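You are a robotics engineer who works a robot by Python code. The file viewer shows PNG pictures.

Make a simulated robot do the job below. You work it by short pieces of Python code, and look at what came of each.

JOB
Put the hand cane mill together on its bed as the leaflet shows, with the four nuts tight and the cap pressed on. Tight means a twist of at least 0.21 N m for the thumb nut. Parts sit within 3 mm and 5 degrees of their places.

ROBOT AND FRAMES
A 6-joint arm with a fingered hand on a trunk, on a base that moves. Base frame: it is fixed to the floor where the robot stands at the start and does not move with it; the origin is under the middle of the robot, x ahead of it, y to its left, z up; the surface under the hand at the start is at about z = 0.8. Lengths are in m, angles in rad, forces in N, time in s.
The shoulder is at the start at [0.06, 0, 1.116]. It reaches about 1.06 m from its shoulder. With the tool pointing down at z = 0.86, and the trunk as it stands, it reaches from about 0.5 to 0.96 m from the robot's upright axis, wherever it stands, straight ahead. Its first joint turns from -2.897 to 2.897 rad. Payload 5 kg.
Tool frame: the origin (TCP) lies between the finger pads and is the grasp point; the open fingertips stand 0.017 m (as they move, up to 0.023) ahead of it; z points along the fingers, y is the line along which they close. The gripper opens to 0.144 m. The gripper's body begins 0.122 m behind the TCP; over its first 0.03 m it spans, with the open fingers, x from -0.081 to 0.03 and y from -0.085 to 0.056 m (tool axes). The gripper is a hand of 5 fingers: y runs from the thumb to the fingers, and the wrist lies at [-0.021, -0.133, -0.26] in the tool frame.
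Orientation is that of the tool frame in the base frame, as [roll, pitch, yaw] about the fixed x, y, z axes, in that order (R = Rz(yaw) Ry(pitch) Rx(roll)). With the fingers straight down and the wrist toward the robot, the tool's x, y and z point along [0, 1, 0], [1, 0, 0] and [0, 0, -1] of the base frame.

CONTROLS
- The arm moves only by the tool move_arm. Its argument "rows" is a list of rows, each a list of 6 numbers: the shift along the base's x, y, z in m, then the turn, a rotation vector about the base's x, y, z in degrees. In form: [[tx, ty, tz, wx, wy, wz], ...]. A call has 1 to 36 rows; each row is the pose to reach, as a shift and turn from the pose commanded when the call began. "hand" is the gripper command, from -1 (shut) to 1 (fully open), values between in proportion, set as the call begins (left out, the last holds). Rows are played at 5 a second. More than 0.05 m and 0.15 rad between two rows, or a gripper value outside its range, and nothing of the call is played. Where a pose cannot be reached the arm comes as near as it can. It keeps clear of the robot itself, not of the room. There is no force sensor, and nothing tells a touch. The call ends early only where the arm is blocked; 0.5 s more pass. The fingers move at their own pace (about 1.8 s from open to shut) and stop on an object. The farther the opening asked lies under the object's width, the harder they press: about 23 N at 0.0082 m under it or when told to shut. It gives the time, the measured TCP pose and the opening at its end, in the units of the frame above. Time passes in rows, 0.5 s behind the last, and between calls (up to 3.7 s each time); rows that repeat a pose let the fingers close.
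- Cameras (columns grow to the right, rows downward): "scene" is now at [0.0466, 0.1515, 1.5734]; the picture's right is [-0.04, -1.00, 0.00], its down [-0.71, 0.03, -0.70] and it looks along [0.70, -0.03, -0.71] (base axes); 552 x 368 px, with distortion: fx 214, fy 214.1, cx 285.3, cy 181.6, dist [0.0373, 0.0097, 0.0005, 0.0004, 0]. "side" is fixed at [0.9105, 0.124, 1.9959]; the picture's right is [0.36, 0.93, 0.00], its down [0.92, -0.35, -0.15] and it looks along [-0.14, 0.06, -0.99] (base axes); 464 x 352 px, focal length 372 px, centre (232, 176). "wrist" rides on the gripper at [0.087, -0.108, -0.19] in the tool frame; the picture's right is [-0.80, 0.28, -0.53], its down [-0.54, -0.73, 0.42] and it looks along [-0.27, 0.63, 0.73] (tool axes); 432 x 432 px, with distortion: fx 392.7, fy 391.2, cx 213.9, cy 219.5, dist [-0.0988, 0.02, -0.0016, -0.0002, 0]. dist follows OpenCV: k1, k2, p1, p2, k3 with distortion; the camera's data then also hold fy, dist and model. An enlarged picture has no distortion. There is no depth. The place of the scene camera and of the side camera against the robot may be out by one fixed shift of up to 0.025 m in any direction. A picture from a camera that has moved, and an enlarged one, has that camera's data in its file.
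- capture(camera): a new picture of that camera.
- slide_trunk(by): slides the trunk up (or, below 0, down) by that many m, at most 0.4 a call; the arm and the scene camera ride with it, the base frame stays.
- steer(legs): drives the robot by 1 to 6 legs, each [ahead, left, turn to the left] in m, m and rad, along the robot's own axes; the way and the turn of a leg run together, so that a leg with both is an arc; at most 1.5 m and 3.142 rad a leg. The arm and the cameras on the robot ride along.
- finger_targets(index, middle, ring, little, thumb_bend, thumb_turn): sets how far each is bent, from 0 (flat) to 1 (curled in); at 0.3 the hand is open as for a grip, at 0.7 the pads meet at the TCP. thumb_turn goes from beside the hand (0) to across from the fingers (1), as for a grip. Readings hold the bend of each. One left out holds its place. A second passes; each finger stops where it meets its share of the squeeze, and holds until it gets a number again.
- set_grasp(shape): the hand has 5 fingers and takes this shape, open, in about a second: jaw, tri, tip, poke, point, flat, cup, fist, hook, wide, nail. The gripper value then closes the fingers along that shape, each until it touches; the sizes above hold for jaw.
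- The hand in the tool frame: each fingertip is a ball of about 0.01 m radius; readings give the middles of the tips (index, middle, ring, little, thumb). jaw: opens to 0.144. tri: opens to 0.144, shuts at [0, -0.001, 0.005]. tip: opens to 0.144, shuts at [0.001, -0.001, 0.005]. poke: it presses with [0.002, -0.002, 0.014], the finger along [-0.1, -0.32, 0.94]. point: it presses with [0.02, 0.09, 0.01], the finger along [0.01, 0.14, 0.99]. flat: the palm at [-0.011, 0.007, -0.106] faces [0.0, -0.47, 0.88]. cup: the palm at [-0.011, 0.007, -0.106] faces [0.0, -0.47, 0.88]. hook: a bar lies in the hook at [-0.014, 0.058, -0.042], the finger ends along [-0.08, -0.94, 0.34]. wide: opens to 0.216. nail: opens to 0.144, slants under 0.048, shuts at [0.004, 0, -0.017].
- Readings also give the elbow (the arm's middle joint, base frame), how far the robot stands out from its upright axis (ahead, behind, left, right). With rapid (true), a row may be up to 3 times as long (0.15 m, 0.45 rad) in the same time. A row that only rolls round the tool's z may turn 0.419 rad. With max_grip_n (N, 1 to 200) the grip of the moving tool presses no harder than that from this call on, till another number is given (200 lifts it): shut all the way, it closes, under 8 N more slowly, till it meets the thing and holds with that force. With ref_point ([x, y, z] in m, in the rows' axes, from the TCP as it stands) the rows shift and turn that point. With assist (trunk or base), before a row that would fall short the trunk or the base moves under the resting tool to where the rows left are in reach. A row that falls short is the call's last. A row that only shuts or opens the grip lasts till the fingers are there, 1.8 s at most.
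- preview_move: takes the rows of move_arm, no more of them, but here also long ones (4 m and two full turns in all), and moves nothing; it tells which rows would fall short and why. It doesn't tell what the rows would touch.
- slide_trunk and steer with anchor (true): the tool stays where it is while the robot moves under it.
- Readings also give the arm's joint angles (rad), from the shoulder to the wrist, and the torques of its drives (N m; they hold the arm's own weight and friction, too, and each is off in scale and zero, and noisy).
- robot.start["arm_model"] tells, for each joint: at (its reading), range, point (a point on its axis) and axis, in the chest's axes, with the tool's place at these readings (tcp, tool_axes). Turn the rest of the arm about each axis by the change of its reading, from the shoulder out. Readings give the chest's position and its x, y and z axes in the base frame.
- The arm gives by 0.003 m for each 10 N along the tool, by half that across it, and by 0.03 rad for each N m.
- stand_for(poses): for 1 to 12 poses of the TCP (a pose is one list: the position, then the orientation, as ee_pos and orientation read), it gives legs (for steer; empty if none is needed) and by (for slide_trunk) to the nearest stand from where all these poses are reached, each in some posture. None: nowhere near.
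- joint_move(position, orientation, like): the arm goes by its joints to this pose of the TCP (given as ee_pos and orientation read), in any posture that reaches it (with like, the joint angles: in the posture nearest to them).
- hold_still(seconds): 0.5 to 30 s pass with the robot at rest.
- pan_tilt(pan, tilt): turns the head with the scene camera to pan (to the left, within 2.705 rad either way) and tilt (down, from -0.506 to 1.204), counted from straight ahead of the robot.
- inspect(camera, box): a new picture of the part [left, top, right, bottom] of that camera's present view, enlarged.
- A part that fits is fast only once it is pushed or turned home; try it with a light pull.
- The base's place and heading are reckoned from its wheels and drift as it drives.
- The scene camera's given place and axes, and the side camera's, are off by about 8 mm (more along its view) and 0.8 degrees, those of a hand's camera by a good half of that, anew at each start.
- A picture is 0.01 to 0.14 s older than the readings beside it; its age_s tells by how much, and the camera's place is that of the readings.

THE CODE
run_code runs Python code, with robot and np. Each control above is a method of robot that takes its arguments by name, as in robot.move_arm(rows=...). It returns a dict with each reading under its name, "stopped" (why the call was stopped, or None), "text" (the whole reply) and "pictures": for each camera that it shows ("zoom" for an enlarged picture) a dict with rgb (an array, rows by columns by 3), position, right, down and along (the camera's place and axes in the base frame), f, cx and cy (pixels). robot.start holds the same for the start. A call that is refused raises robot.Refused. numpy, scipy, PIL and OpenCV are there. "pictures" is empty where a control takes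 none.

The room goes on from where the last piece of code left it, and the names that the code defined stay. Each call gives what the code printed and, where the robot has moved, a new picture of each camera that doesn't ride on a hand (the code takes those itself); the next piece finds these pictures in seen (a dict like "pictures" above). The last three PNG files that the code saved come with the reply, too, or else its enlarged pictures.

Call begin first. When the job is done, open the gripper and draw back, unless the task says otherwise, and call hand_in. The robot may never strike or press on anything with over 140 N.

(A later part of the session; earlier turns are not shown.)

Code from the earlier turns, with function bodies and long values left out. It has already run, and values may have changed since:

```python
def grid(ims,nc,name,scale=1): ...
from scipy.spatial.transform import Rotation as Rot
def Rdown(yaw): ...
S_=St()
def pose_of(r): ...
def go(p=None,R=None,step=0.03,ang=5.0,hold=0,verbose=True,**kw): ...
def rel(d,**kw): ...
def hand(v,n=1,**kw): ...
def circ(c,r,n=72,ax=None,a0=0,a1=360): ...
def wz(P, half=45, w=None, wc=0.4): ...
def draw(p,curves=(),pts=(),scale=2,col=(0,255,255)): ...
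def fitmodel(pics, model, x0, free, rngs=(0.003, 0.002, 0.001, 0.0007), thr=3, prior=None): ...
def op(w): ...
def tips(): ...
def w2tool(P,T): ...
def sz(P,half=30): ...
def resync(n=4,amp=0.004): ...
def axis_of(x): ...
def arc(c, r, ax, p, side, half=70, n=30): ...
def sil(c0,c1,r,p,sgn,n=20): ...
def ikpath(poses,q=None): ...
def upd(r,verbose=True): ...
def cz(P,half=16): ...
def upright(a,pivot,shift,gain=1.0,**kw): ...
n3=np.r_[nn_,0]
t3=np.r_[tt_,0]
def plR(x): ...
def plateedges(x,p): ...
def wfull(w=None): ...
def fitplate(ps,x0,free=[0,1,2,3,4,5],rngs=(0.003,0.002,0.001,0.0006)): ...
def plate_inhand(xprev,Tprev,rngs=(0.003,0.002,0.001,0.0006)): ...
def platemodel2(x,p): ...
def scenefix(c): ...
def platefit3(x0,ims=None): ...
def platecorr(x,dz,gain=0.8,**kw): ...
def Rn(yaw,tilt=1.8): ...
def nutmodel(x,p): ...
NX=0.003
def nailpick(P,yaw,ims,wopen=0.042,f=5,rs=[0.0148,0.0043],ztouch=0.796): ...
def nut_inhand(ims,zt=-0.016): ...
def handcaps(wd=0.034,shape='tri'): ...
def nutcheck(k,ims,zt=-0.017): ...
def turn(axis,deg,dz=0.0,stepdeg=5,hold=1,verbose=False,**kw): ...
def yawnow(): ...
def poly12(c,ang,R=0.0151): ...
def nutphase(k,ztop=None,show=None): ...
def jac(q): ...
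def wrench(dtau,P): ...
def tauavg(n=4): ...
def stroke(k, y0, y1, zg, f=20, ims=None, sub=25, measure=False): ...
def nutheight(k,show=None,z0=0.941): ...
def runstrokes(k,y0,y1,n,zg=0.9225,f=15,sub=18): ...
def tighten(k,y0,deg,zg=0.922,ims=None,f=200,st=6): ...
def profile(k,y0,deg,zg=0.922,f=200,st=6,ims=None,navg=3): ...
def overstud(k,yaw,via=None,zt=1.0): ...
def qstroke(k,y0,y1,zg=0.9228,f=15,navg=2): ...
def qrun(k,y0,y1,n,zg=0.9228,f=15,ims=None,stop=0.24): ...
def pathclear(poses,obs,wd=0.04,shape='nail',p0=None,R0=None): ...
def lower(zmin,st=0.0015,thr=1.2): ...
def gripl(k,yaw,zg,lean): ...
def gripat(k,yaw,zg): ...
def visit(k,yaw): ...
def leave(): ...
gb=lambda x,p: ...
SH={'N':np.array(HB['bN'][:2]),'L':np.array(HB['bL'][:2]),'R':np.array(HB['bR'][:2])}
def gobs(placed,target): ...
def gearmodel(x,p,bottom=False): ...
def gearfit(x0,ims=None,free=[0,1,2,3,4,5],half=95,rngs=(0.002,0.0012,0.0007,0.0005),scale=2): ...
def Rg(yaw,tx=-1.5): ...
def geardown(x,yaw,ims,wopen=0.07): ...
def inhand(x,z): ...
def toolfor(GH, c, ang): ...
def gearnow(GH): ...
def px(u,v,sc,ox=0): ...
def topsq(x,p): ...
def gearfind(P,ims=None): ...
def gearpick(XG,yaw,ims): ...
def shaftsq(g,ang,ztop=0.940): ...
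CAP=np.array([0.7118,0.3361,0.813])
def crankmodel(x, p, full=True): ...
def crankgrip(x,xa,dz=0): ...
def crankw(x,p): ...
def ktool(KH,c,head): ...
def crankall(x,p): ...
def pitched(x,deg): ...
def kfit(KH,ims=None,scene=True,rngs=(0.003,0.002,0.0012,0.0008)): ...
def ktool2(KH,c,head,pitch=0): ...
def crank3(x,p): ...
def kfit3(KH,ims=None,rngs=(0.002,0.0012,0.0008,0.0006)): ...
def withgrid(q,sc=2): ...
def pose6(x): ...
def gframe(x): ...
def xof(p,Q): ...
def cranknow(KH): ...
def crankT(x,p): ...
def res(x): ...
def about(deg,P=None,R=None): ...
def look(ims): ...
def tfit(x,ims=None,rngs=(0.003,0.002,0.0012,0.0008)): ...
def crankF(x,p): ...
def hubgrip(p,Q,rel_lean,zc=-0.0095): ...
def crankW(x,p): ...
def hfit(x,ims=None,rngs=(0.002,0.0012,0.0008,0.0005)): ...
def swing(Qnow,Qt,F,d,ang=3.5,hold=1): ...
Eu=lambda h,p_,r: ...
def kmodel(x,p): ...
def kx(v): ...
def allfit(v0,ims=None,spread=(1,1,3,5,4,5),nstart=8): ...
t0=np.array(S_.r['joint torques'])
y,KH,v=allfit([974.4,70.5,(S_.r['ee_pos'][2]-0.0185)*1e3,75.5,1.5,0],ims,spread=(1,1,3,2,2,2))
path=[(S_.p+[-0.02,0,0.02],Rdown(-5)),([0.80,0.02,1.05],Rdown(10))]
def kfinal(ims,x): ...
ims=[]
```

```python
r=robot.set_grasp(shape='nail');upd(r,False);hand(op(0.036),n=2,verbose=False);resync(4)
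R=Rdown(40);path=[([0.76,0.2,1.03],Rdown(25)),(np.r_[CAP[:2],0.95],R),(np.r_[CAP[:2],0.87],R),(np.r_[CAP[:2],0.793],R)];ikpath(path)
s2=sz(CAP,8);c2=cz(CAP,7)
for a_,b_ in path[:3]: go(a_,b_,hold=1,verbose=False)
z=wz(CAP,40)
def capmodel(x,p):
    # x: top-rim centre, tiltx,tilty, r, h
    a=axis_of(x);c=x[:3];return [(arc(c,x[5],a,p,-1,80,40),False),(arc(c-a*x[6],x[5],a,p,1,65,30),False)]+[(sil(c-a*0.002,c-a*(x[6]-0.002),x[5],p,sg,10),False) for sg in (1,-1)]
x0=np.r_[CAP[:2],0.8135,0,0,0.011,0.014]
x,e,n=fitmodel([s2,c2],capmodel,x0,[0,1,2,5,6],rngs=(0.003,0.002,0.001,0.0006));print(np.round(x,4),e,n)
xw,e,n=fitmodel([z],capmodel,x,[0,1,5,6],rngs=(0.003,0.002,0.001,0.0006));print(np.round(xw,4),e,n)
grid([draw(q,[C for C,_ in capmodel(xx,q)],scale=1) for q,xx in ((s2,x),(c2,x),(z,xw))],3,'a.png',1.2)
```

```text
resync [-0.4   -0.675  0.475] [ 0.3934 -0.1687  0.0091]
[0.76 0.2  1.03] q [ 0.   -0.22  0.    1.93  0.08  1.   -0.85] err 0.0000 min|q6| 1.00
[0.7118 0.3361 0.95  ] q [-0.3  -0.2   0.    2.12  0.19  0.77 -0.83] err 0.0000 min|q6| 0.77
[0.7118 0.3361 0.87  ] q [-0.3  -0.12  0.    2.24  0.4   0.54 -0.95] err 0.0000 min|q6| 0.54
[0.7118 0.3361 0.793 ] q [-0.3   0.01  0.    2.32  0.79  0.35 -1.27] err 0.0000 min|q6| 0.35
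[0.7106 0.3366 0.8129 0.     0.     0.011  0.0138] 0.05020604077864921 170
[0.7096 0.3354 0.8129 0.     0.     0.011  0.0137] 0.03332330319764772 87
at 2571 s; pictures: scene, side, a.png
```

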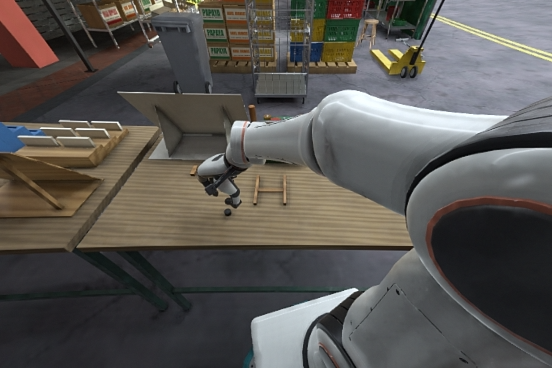

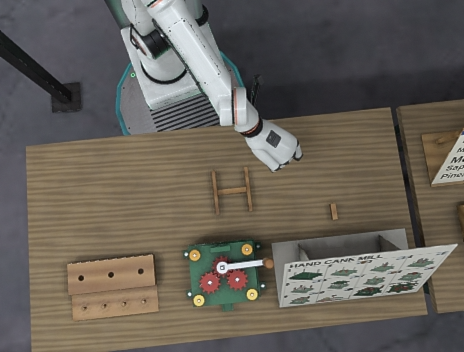

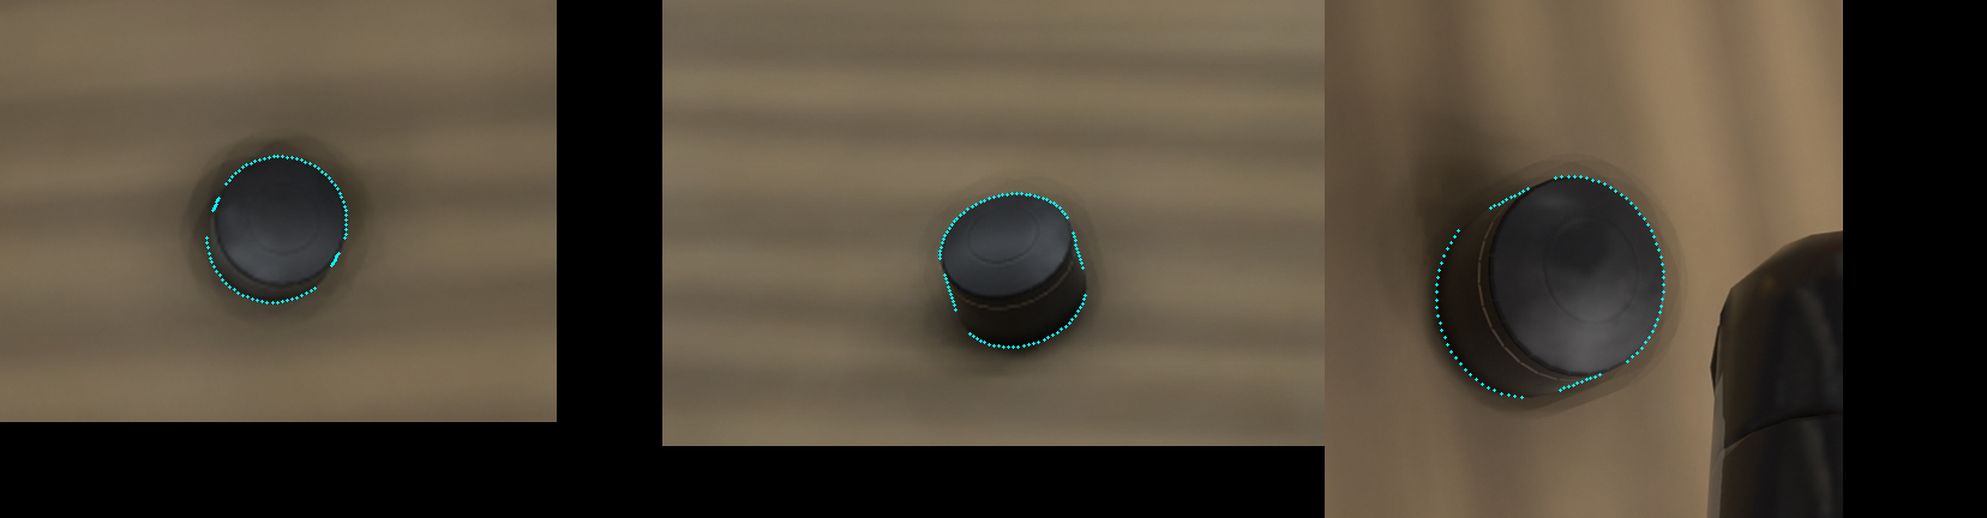

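```python
def capfit(x,ims=None,free=[0,1],half=45,rngs=(0.002,0.001,0.0006)):
    z=wz(x[:3]-[0,0,0.005],half);y,e,n=fitmodel([z],capmodel,x,[0,1],rngs=rngs[:2]);y,e,n=fitmodel([z],capmodel,y,free,rngs=rngs[1:])
    print('cap',np.round(y[:3],4),'tilt',np.round(np.degrees(y[3:5]),1),'res %.3f'%e,n,'in tool',np.round(w2tool(y[:3],z['tool'])*1e3,1))
    if ims is not None: ims.append(draw(z,[C[::2] for C,_ in capmodel(y,z)],scale=1))
    return y,z
XC=xw.copy();XC[2]=0.8132;ims=[]
go(np.r_[XC[:2],0.835]-R@[NX,-0.001,0],step=0.015,hand=op(0.034),hold=1,verbose=False);XC,z=capfit(XC)
go(np.r_[XC[:2],0.803]-R@[NX,-0.001,0],step=0.006,hold=1);X2,z=capfit(XC,ims);assert np.linalg.norm(X2[:2]-XC[:2])<0.003
go(np.r_[(X2[:2]+XC[:2])/2,0.799]-R@[NX,-0.001,0],hold=1,verbose=False)
lower(0.7915,0.0012,0.8)
hand(-1,n=3,max_grip_n=6);print(tips()[[0,2]])
X3,z=capfit(X2,ims)
rel([0,0,0.016],step=0.004,hold=1);X3[2]+=0.0148
X4,z=capfit(X3,ims,[0,1,3,4]);grid(ims,3,'a.png',1.4)
```

```text
cap [0.7102 0.335  0.8132] tilt [0. 0.] res 0.024 72 in tool [ 2.3 -1.1 21.5]
t=2574.2 pos [0.7131 0.3344 0.8029] err mm [ 0.2  1.1 -0.1] deg [-0.4  -0.14 -0.05] w 0.0334 stop None
cap [0.7102 0.3358 0.8132] tilt [0. 0.] res 0.042 78 in tool [  3.2  -0.9 -10.4]
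[(0.7978, 0.7978, 0.8, 0.4), (0.7966, 0.7955, 0.1, 0.4), (0.7954, 0.7946, 0.3, 0.5), (0.7942, 0.7938, 1.0, 2.4)]
t=2579.5 pos [0.7123 0.3343 0.7934] err mm [-0.6  0.5 -0.8] deg [-0.31 -0.07 -0.05] w 0.0178 stop None
[[ 0.0048  0.0173 -0.0153]
 [ 0.003  -0.0203 -0.0178]]
cap [0.7111 0.3359 0.8132] tilt [0. 0.] res 0.116 67 in tool [  2.6  -0.3 -19.2]
t=2580.9 pos [0.7142 0.3348 0.8091] err mm [ 1.3  1.  -1.1] deg [-0.31 -0.07 -0.05] w 0.0173 stop None
cap [0.7117 0.3369 0.828 ] tilt [0.5 1.6] res 0.058 64 in tool [  2.4   0.2 -18.5]
at 2581 s; pictures: scene, side, a.png
```

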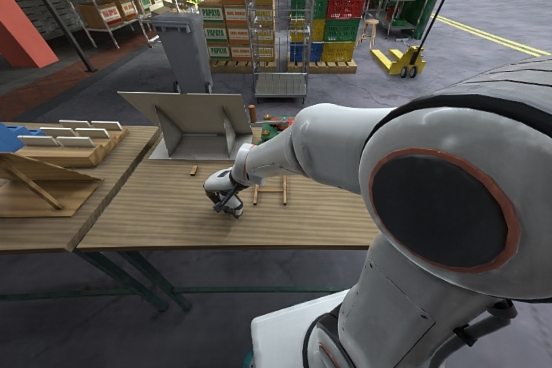

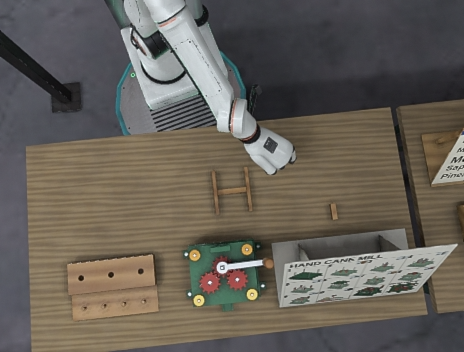

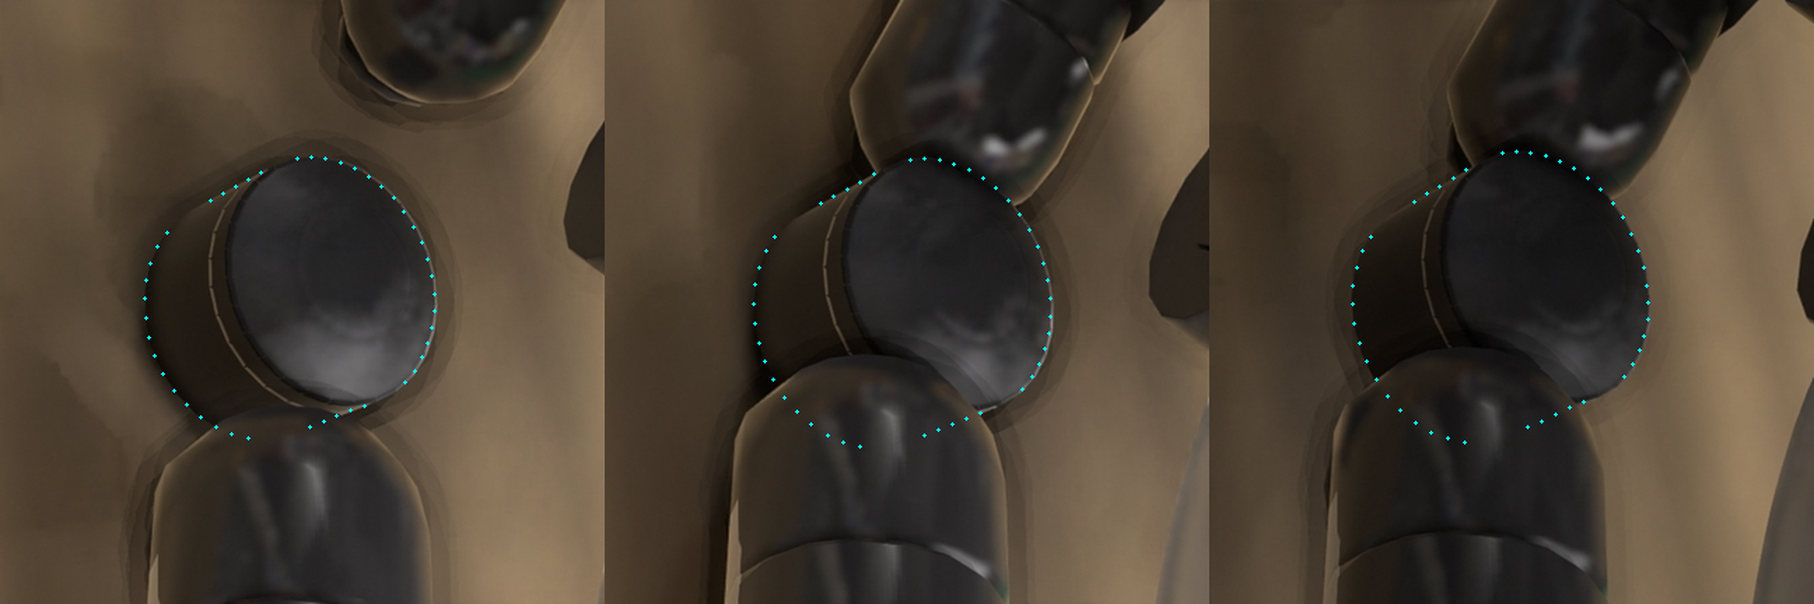

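```python
CH=w2tool(X4[:3],z['tool'])
go(np.r_[S_.p[:2],0.86],step=0.01,verbose=False)
R=Rdown(25);OB7=gobs('NLR','N');OB7['handle']=(1.007,0.189,1.022,0.0125);OB7['hub']=(0.9754,0.0715,0.965,0.015)
path=[([0.74,0.28,1.0],Rdown(35)),([0.82,0.02,1.02],R),(np.r_[SH['N']+[0.02,-0.03],1.005],R)]
ikpath(path);pathclear(path,OB7,0.025,'nail')
go(*path[0],step=0.025,verbose=False);go(*path[1],step=0.025,hold=1,verbose=False)
s_=sz(np.r_[SH['N'],0.97],8);c=cz(np.r_[SH['N'],0.97],7)
go(*path[2],step=0.02,hold=1);z=wz(np.r_[SH['N'],0.97],30)
def pinmodel(x,p): return [(circ(x[:3],x[3],30),True)]
out=[]
for q in (s_,c,z):
    xx,e,n=fitmodel([q],pinmodel,np.r_[0.9746,0.0712,0.975,0.0027],[0,1,3],rngs=(0.0015,0.001,0.0005));print(np.round(xx,4),round(e,3),n);out.append(draw(q,[circ(xx[:3],xx[3],16),circ(np.r_[0.9746,0.0712,0.975],0.0001,2)],scale=1))
grid(out,3,'a.png',1.2)
```

```text
[0.74 0.28 1.  ] q [-0.16 -0.21  0.    1.99  0.13  0.92 -0.88] err 0.0000 min|q6| 0.59
[0.82 0.02 1.02] q [ 0.39  0.06  0.    1.67  0.22  1.19 -1.36] err 0.0000 min|q6| 0.95
[0.9943 0.0407 1.005 ] q [ 0.26  0.55  0.    1.05  0.11  1.25 -1.16] err 0.0000 min|q6| 1.18
[0.74 0.28 1.  ] clear 185.3 mm NL [-0.064  0.025 -0.058]
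[0.82 0.02 1.02] clear 99.9 mm NR [ 0.004  0.05  -0.024]
[0.994 0.041 1.005] clear 39.7 mm pin [ 0.003  0.024 -0.016]
t=2589.8 pos [0.9953 0.0419 1.006 ] err mm [1.  1.2 1. ] deg [-0.14  0.03  0.11] w 0.0176 stop None
[0.9753 0.0713 0.975  0.0024] 0.032 26
[0.9748 0.0713 0.975  0.0032] 0.072 29
[0.9749 0.0711 0.975  0.0027] 0.08 29
at 2590 s; pictures: scene, side, a.png
```

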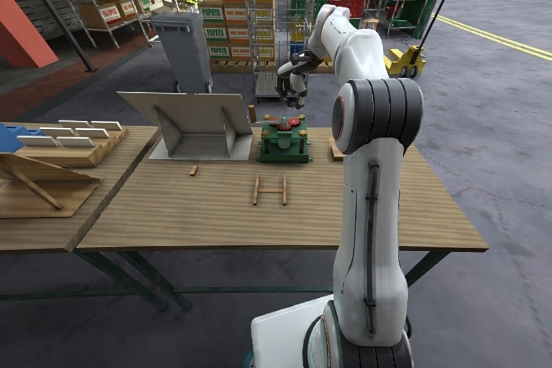

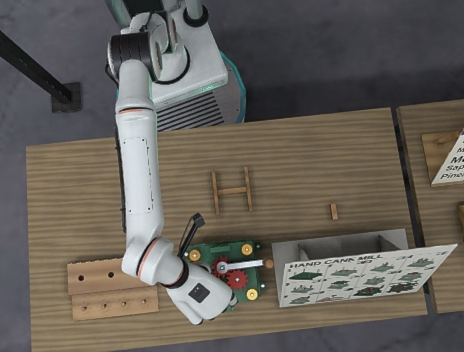

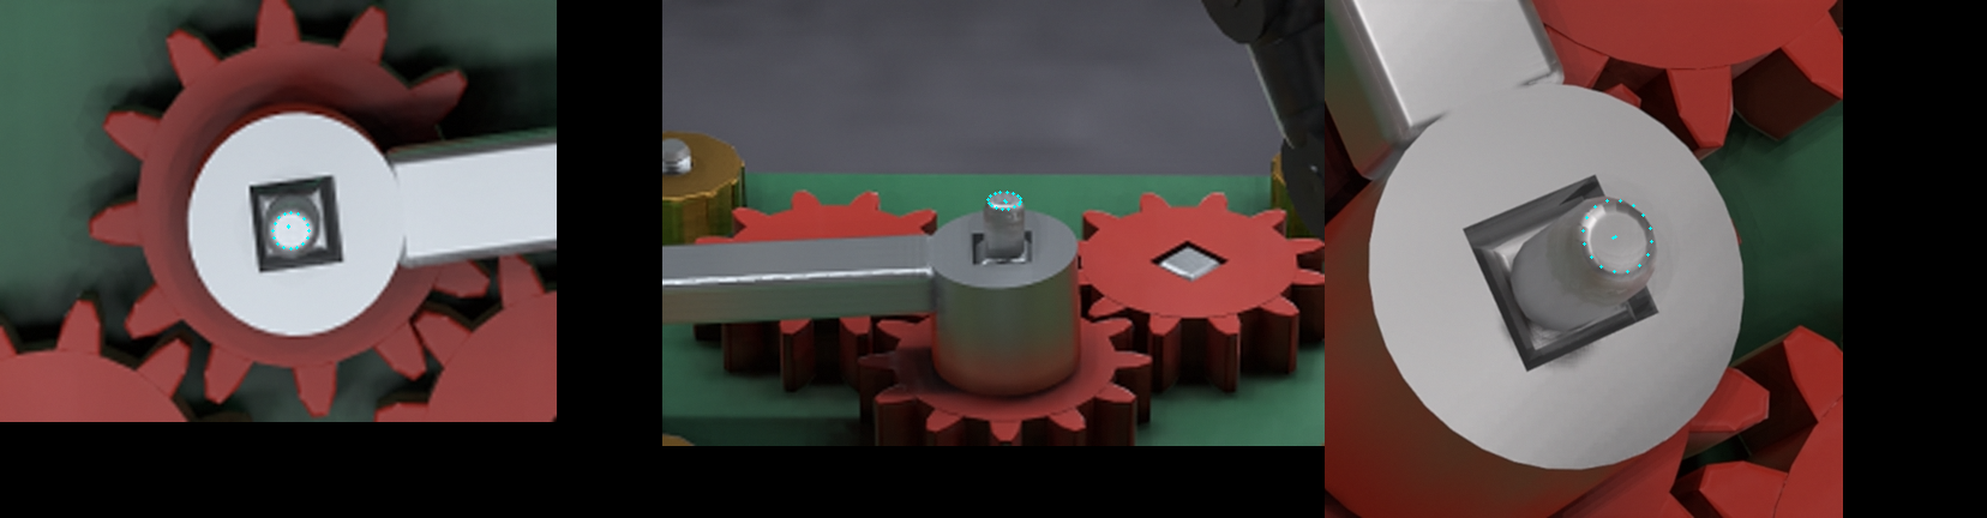

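```python
PIN=np.array([0.9750,0.0712,0.975])
d=S_.R@CH
tgt=np.array([PIN[0]-d[0],PIN[1]-d[1],1.005])
go(tgt,step=0.01,hold=1)
go([tgt[0],tgt[1],0.982],step=0.006,hold=2)
ims=[]
p,R=pose_of(S_.r)
xc=np.r_[p+R@CH,0,0,0.011,0.0138]
xc,z=capfit(xc,ims,[0,1,3,4])
c=cz(PIN+[0,0,0.008],10)
ims.append(draw(c,[C[::2] for C,_ in capmodel(xc,c)]+[circ(PIN,0.0027,12)],scale=1))
ims.append(z['rgb']);ims.append(c['rgb'])
grid(ims,2,'a.png')
```

```text
t=2590.9 pos [0.9753 0.0699 1.004 ] err mm [-0.6  1.  -1. ] deg [-0.25 -0.01  0.05] w 0.0171 stop None
t=2592.2 pos [0.9755 0.0704 0.9822] err mm [-0.4  1.5  0.2] deg [-0.25 -0.01  0.11] w 0.0172 stop None
cap [0.9746 0.0711 1.0007] tilt [-1.8 -0.8] res 0.046 66 in tool [  1.8  -0.2 -18.4]
at 2592 s; pictures: scene, side, a.png
```

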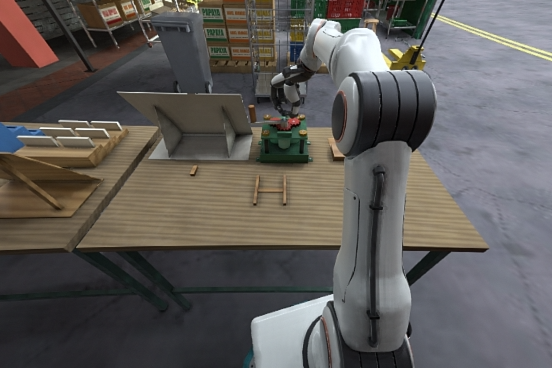

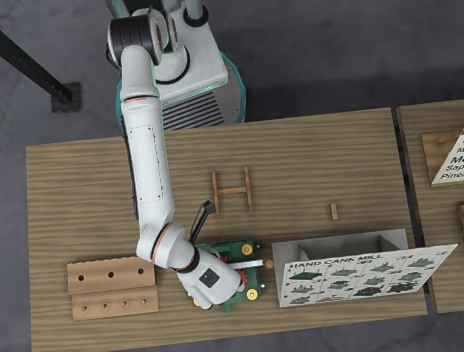

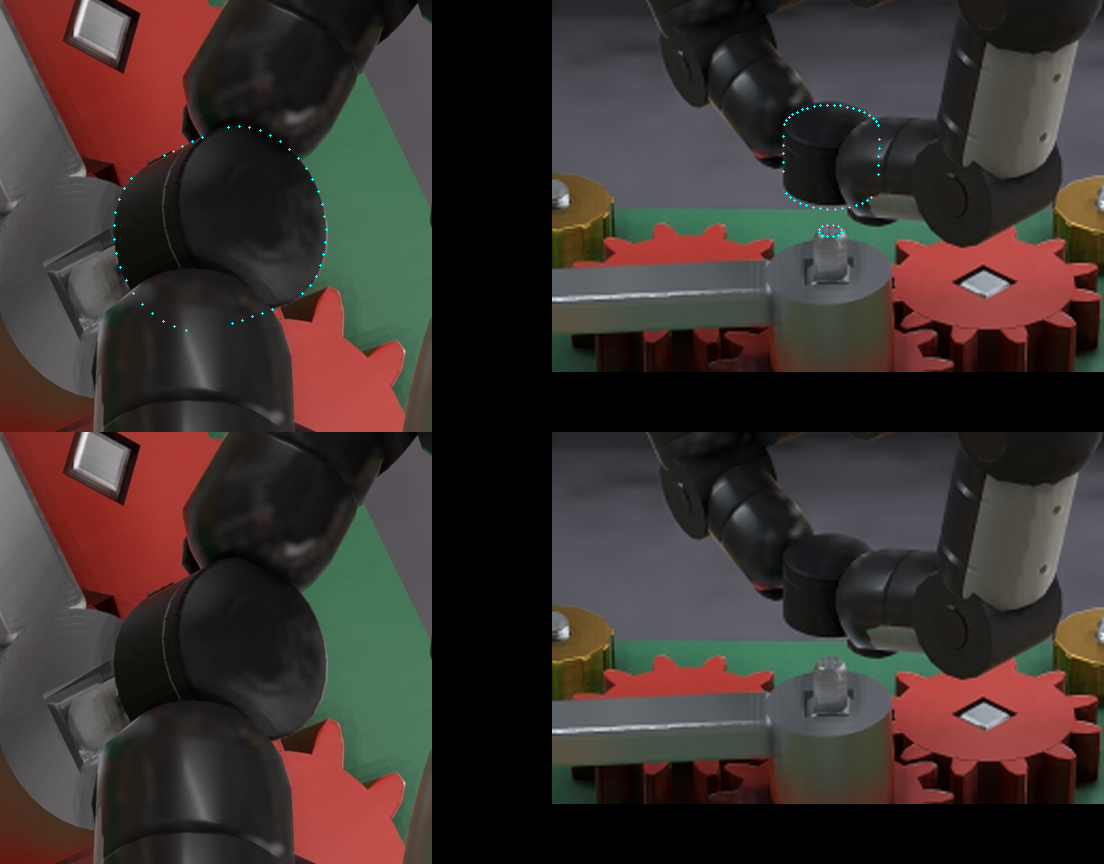

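```python
a=axis_of(xc);bot=xc[:3]-a*0.0138;print(a,bot)
upright(a,bot,np.array([0,0,0.]),gain=0.8,hold=1)
rel([0,0,-0.008],hold=2)
ims=[]
p,R=pose_of(S_.r)
xc=np.r_[p+R@CH,0,0,0.011,0.0138]
xc,z=capfit(xc,None,[0,1,3,4])
hubc=[circ(np.array([0.9754,0.0715,0.9641]),0.0140,60),circ(PIN-[0,0,0.012],0.004,20)]
ims.append(draw(z,[C[::2] for C,_ in capmodel(xc,z)]+hubc,scale=1))
c=cz(PIN+[0,0,0.003],8)
ims.append(draw(c,[C[::2] for C,_ in capmodel(xc,c)]+[circ(PIN,0.0027,12)]+hubc,scale=1))
ims.append(z['rgb']);ims.append(c['rgb'])
grid(ims,2,'a.png',1.5)
print('bottom',xc[:3]-axis_of(xc)*0.0138)
```

```text
[-0.0312 -0.0133  0.9994] [0.9751 0.0713 0.9869]
t=2592.9 pos [0.9757 0.0696 0.9815] err mm [-0.   0.7 -0.5] deg [-0.24 -0.02  0.17] w 0.0171 stop None
t=2593.6 pos [0.976  0.0706 0.9732] err mm [ 0.3  1.7 -0.8] deg [-0.24 -0.02  0.17] w 0.0171 stop None
cap [0.9764 0.0719 0.9917] tilt [-0.6  0.4] res 0.074 67 in tool [  1.8   0.8 -18. ]
bottom [0.9765 0.0718 0.9779]
at 2594 s; pictures: scene, side, a.png
```

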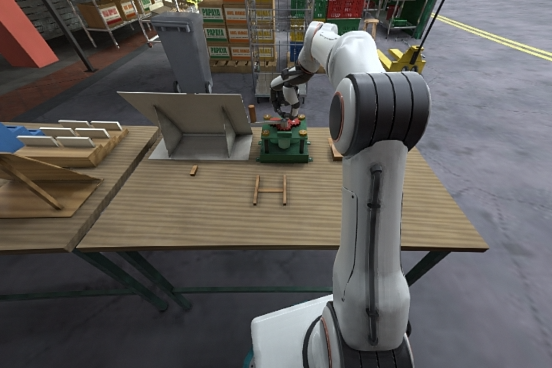

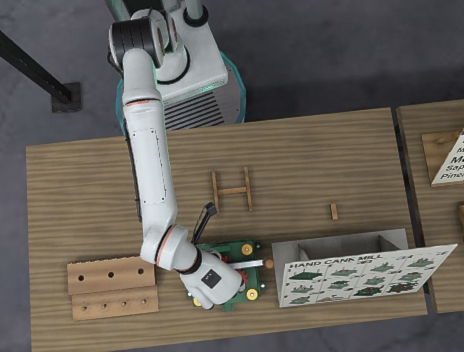

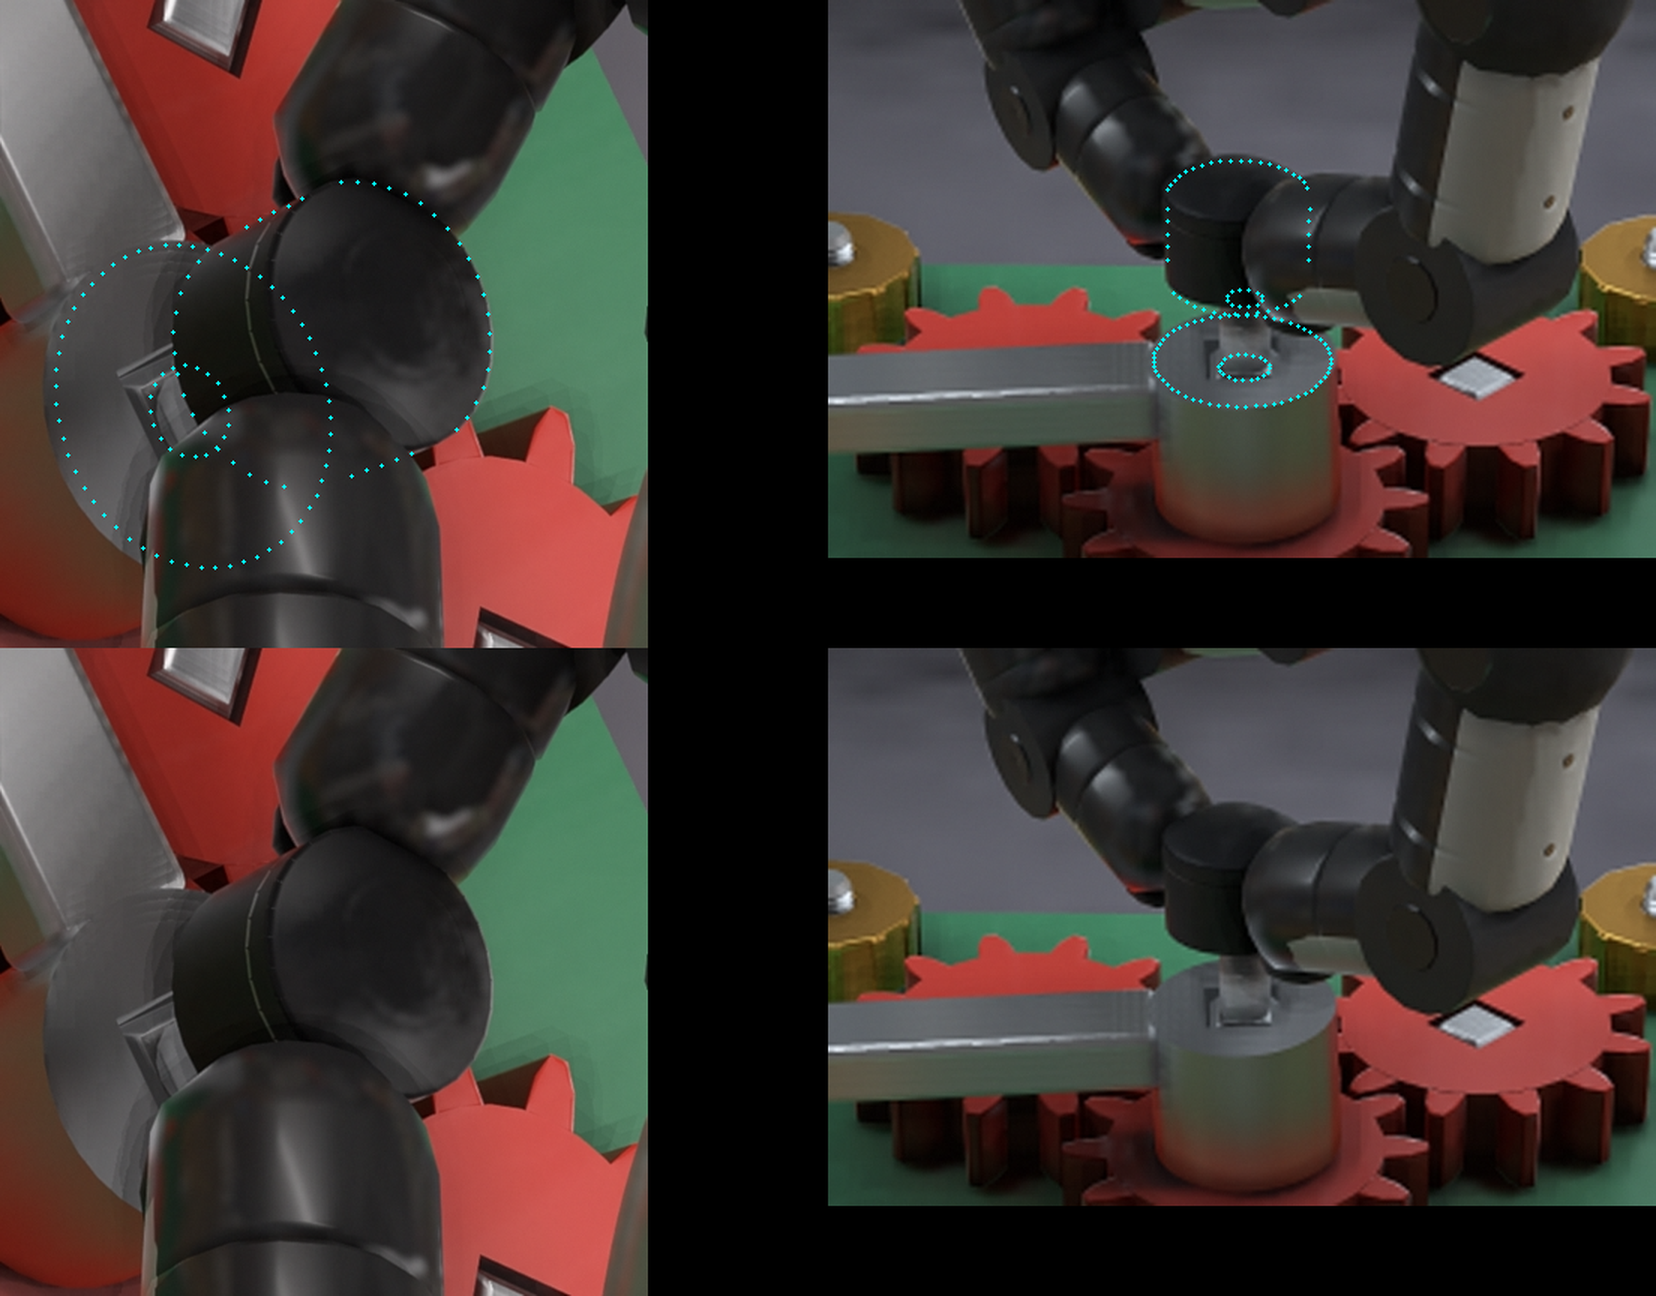

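```python
rel([-0.0014,-0.0008,0],hold=2)
def caplook(x0=None):
    ims=[]
    p,R=pose_of(S_.r)
    xc=np.r_[p+R@CH,0,0,0.011,0.0138] if x0 is None else x0
    xc,z=capfit(xc,None,[0,1,3,4])
    c=cz(PIN+[0,0,0.003],8)
    y,e,n=fitmodel([z,c],capmodel,xc,[0,1,2,3,4],rngs=(0.0012,0.0008,0.0006))
    print('joint',np.round(y[:3],4),np.round(np.degrees(y[3:5]),1),e,n,'bottom',np.round(y[:3]-axis_of(y)*0.0138,4))
    hubc=[circ(np.array([0.9754,0.0715,0.9641]),0.0143,60),circ(PIN-[0,0,0.012],0.004,20)]
    ims.append(draw(z,[C[::2] for C,_ in capmodel(y,z)]+hubc,scale=1))
    ims.append(draw(c,[C[::2] for C,_ in capmodel(y,c)]+[circ(PIN,0.0027,12)]+hubc,scale=1))
    g=lambda im:(255*(np.asarray(im)/255.)**0.6).astype(np.uint8)
    ims.append(g(z['rgb']));ims.append(g(c['rgb']))
    grid(ims,2,'a.png',1.5)
    return y,z,c
xc,z,c=caplook()
```

```text
t=2594.3 pos [0.9753 0.0684 0.9735] err mm [ 1.   0.3 -0.5] deg [-0.24 -0.02  0.17] w 0.0171 stop None
cap [0.9751 0.0701 0.992 ] tilt [0.5 0.7] res 0.060 67 in tool [  1.9   0.8 -18.3]
joint [0.9739 0.0704 0.9934] [-1.   0.3] 0.07107427977580955 117 bottom [0.9741 0.0703 0.9796]
at 2594 s; pictures: scene, side, a.png
```

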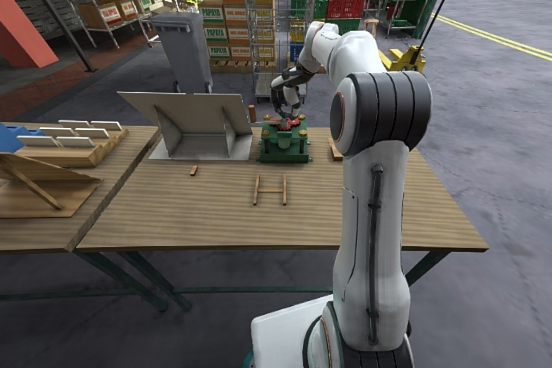

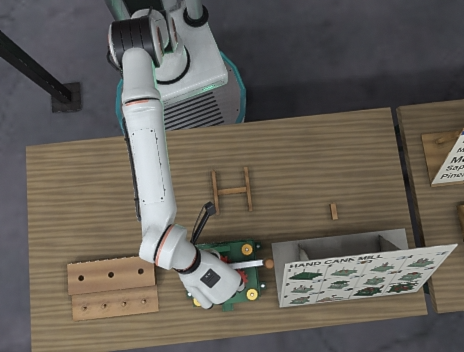

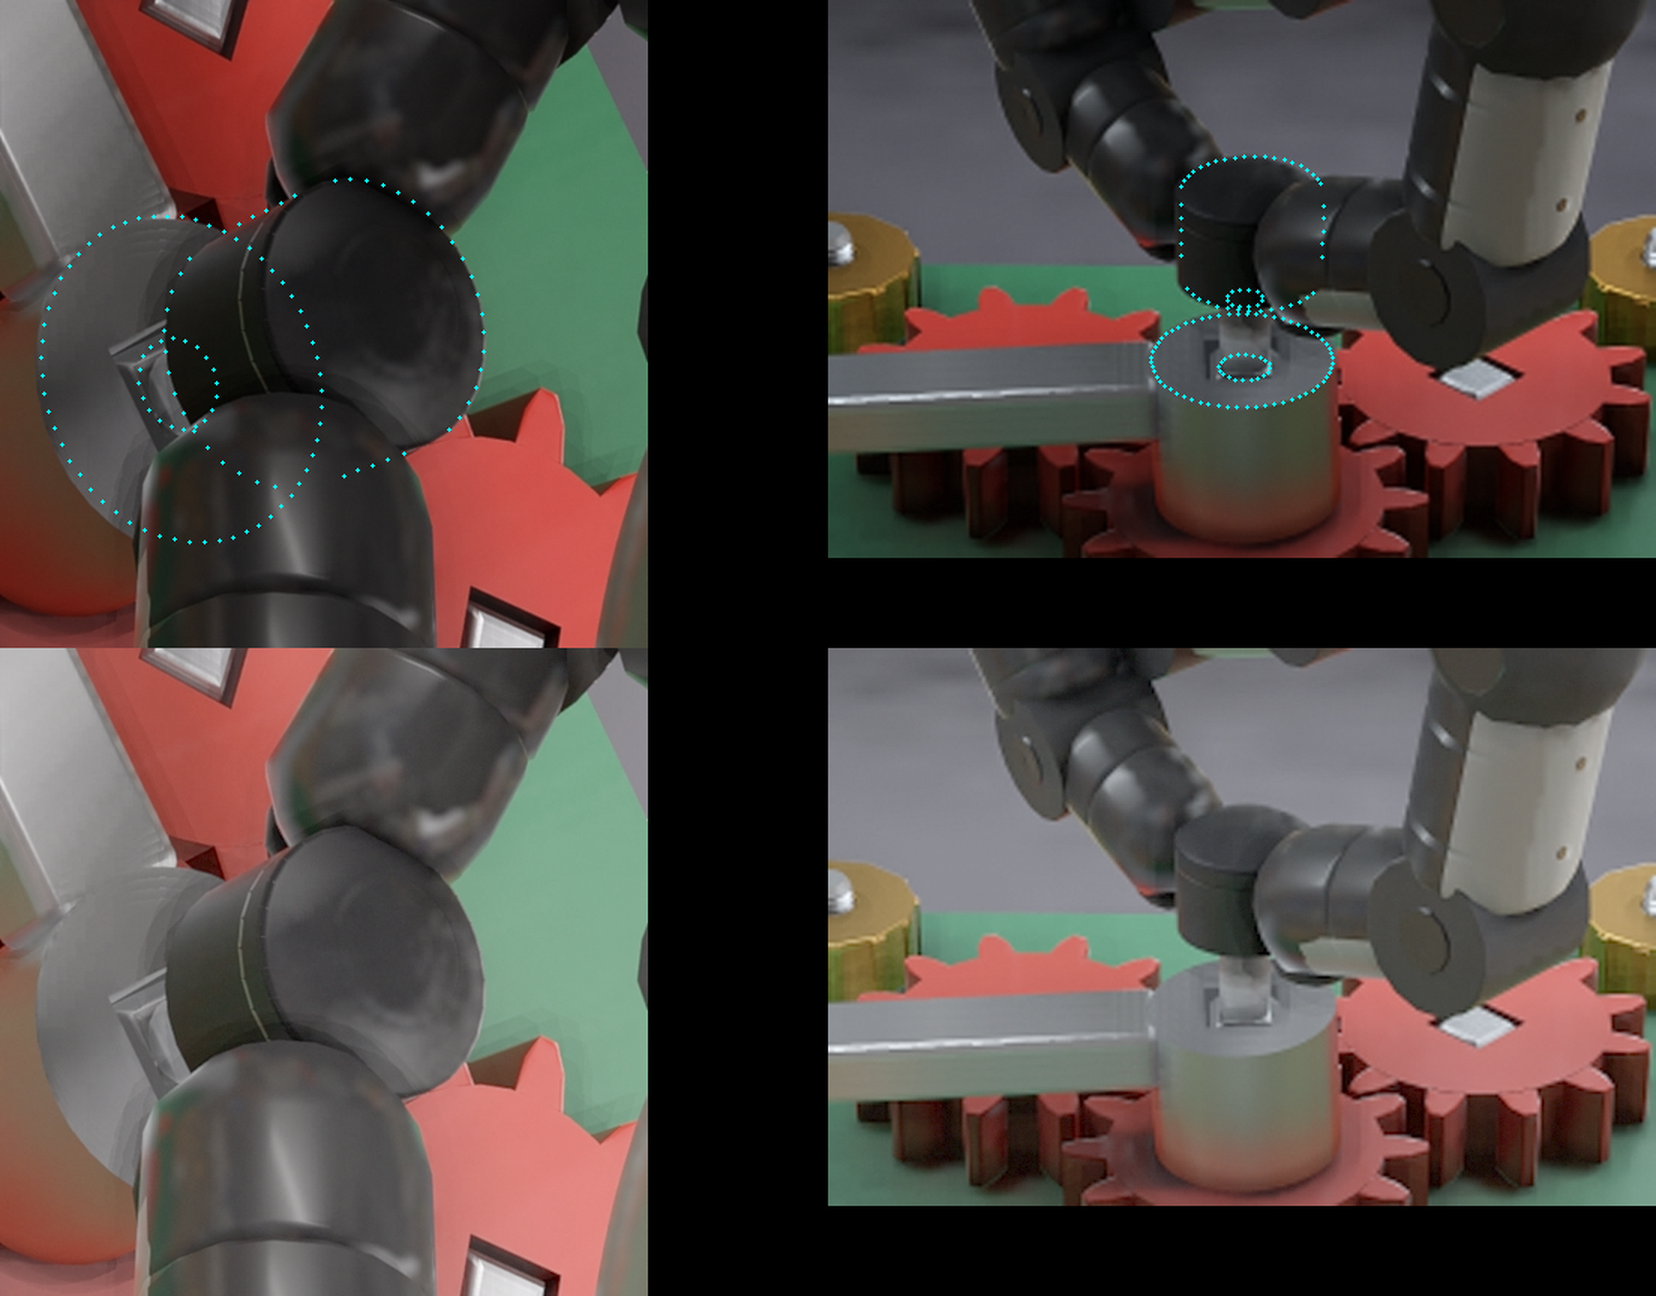

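```python
rel([0.0004,0.0005,-0.002],hold=1)
lower(0.9650,0.001,1.0)
xc,z,c=caplook()
print(S_.r['width'],S_.r['fingertips'][0],S_.r['fingertips'][4])
```

```text
t=2594.8 pos [0.975  0.0687 0.9731] err mm [0.3 0.1 1.1] deg [-0.24 -0.02  0.17] w 0.0171 stop None
[(0.971, 0.97, -0.4, -0.6), (0.97, 0.9703, -0.1, -0.3), (0.969, 0.9685, -0.3, -0.2), (0.968, 0.9682, -0.3, -0.1), (0.967, 0.9659, 0.0, -0.5), (0.966, 0.966, 0.4, -0.1), (0.965, 0.9659, -0.2, -0.4)]
cap [0.9734 0.0711 0.9844] tilt [-3.4 -2. ] res 0.081 63 in tool [  2.5  -1.  -18.6]
joint [0.9725 0.071  0.9851] [-6.7 -4.5] 0.09077334699412341 119 bottom [0.9741 0.0721 0.9714]
0.0143 [0.004, 0.0163, -0.0164] [0.0028, -0.0202, -0.018]
at 2600 s; pictures: scene, side, a.png
```

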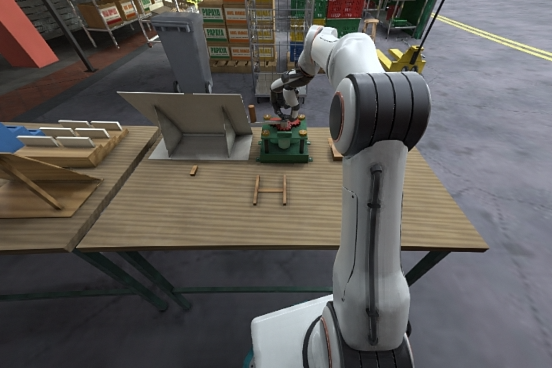

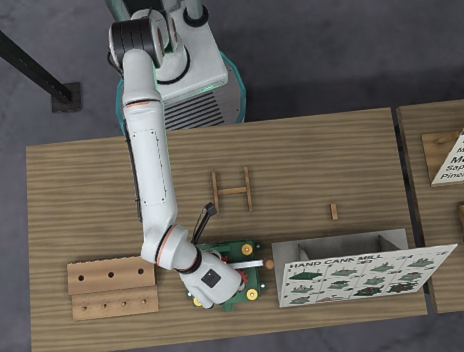

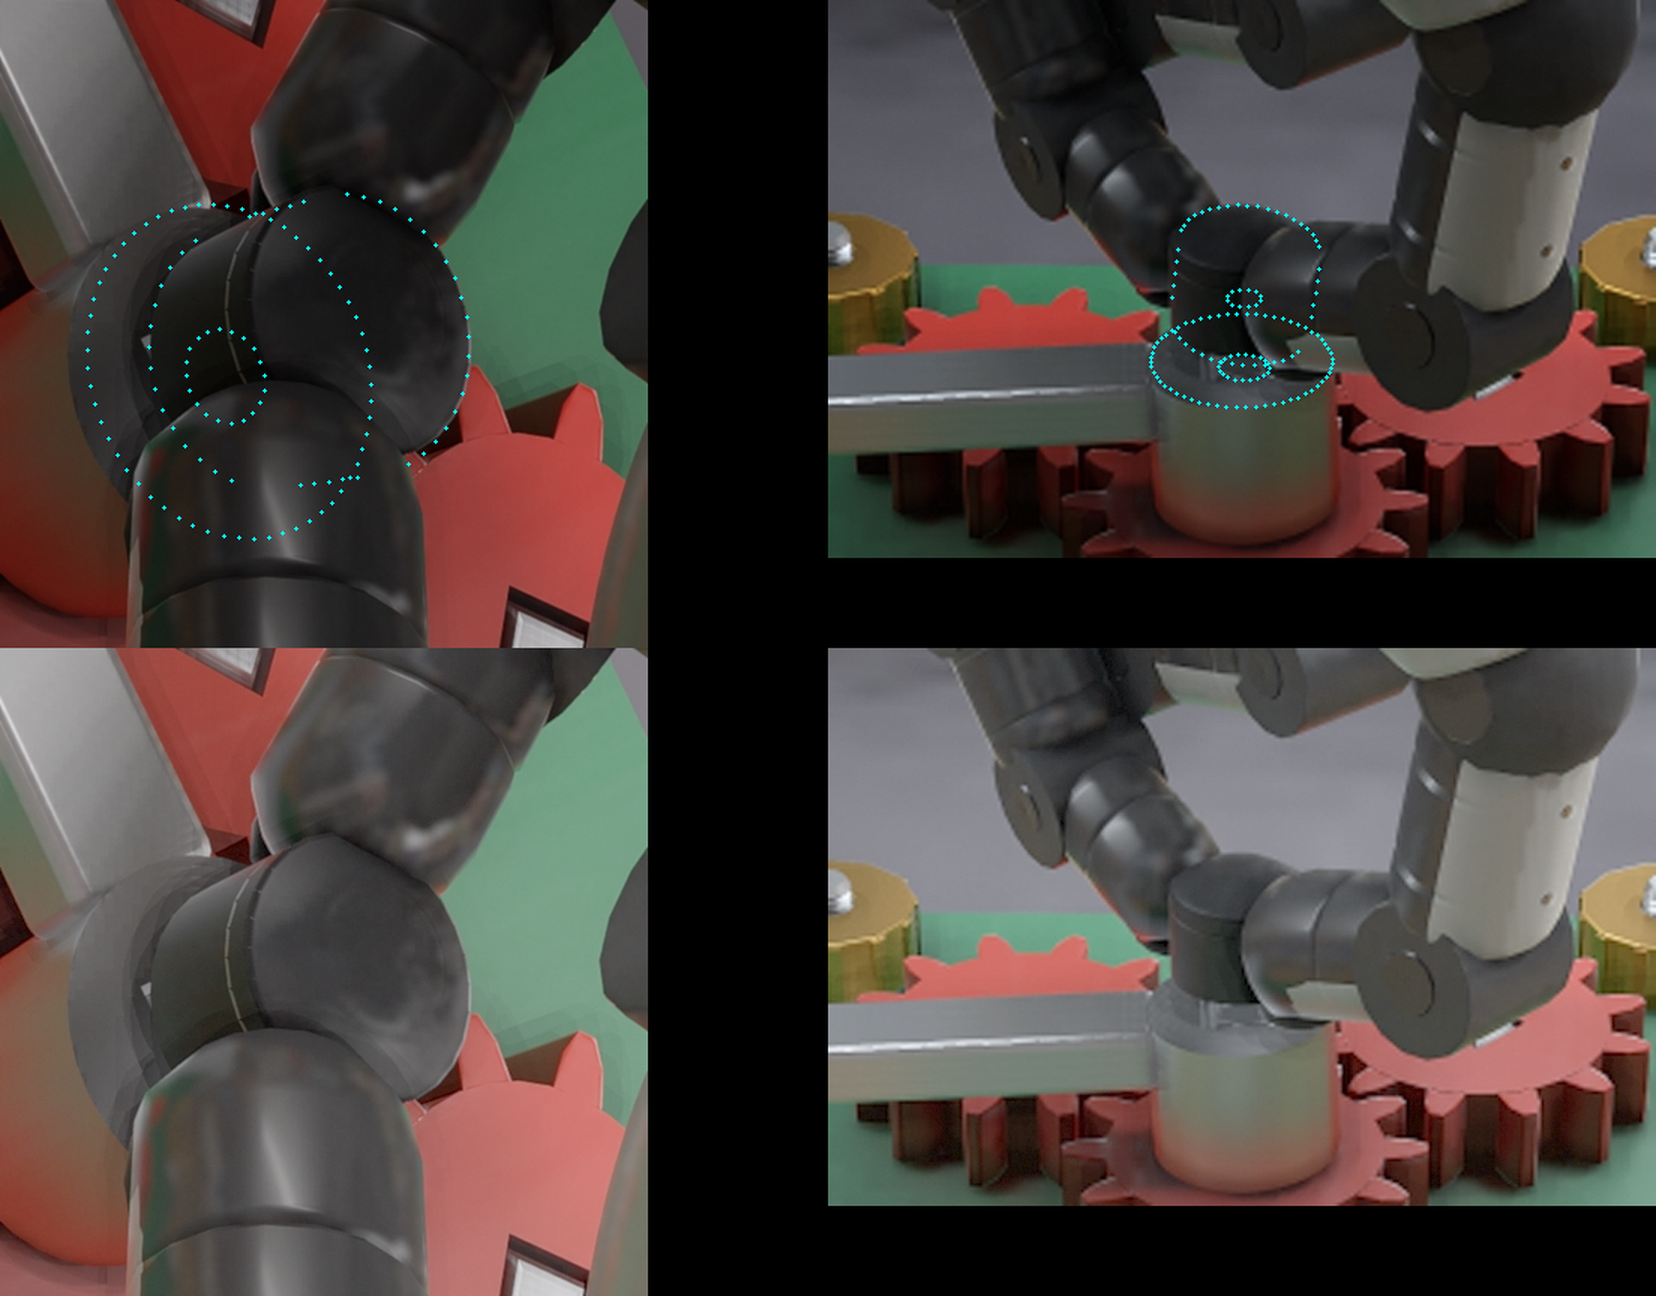

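```python
rel([0.0008,0.0004,0],hold=1)
lower(0.9620,0.001,1.0)
xc,z,c=caplook()
print(S_.r['width'],S_.r['fingertips'][0],S_.r['fingertips'][4])
```

```text
t=2600.3 pos [0.9762 0.0691 0.9659] err mm [0.7 0.1 0.9] deg [-0.24 -0.02  0.17] w 0.0142 stop None
[(0.964, 0.9645, 0.0, 0.2), (0.963, 0.9632, -0.2, 0.1), (0.962, 0.9632, -0.3, 0.4)]
cap [0.9744 0.0708 0.9817] tilt [ 0.1 -2. ] res 0.064 65 in tool [  2.4  -0.9 -19.1]
joint [0.9742 0.0707 0.9815] [-2.3 -2.9] 0.09763330358349853 114 bottom [0.9748 0.0713 0.9677]
0.0142 [0.004, 0.0163, -0.0164] [0.0028, -0.0202, -0.018]
at 2602 s; pictures: scene, side, a.png
```

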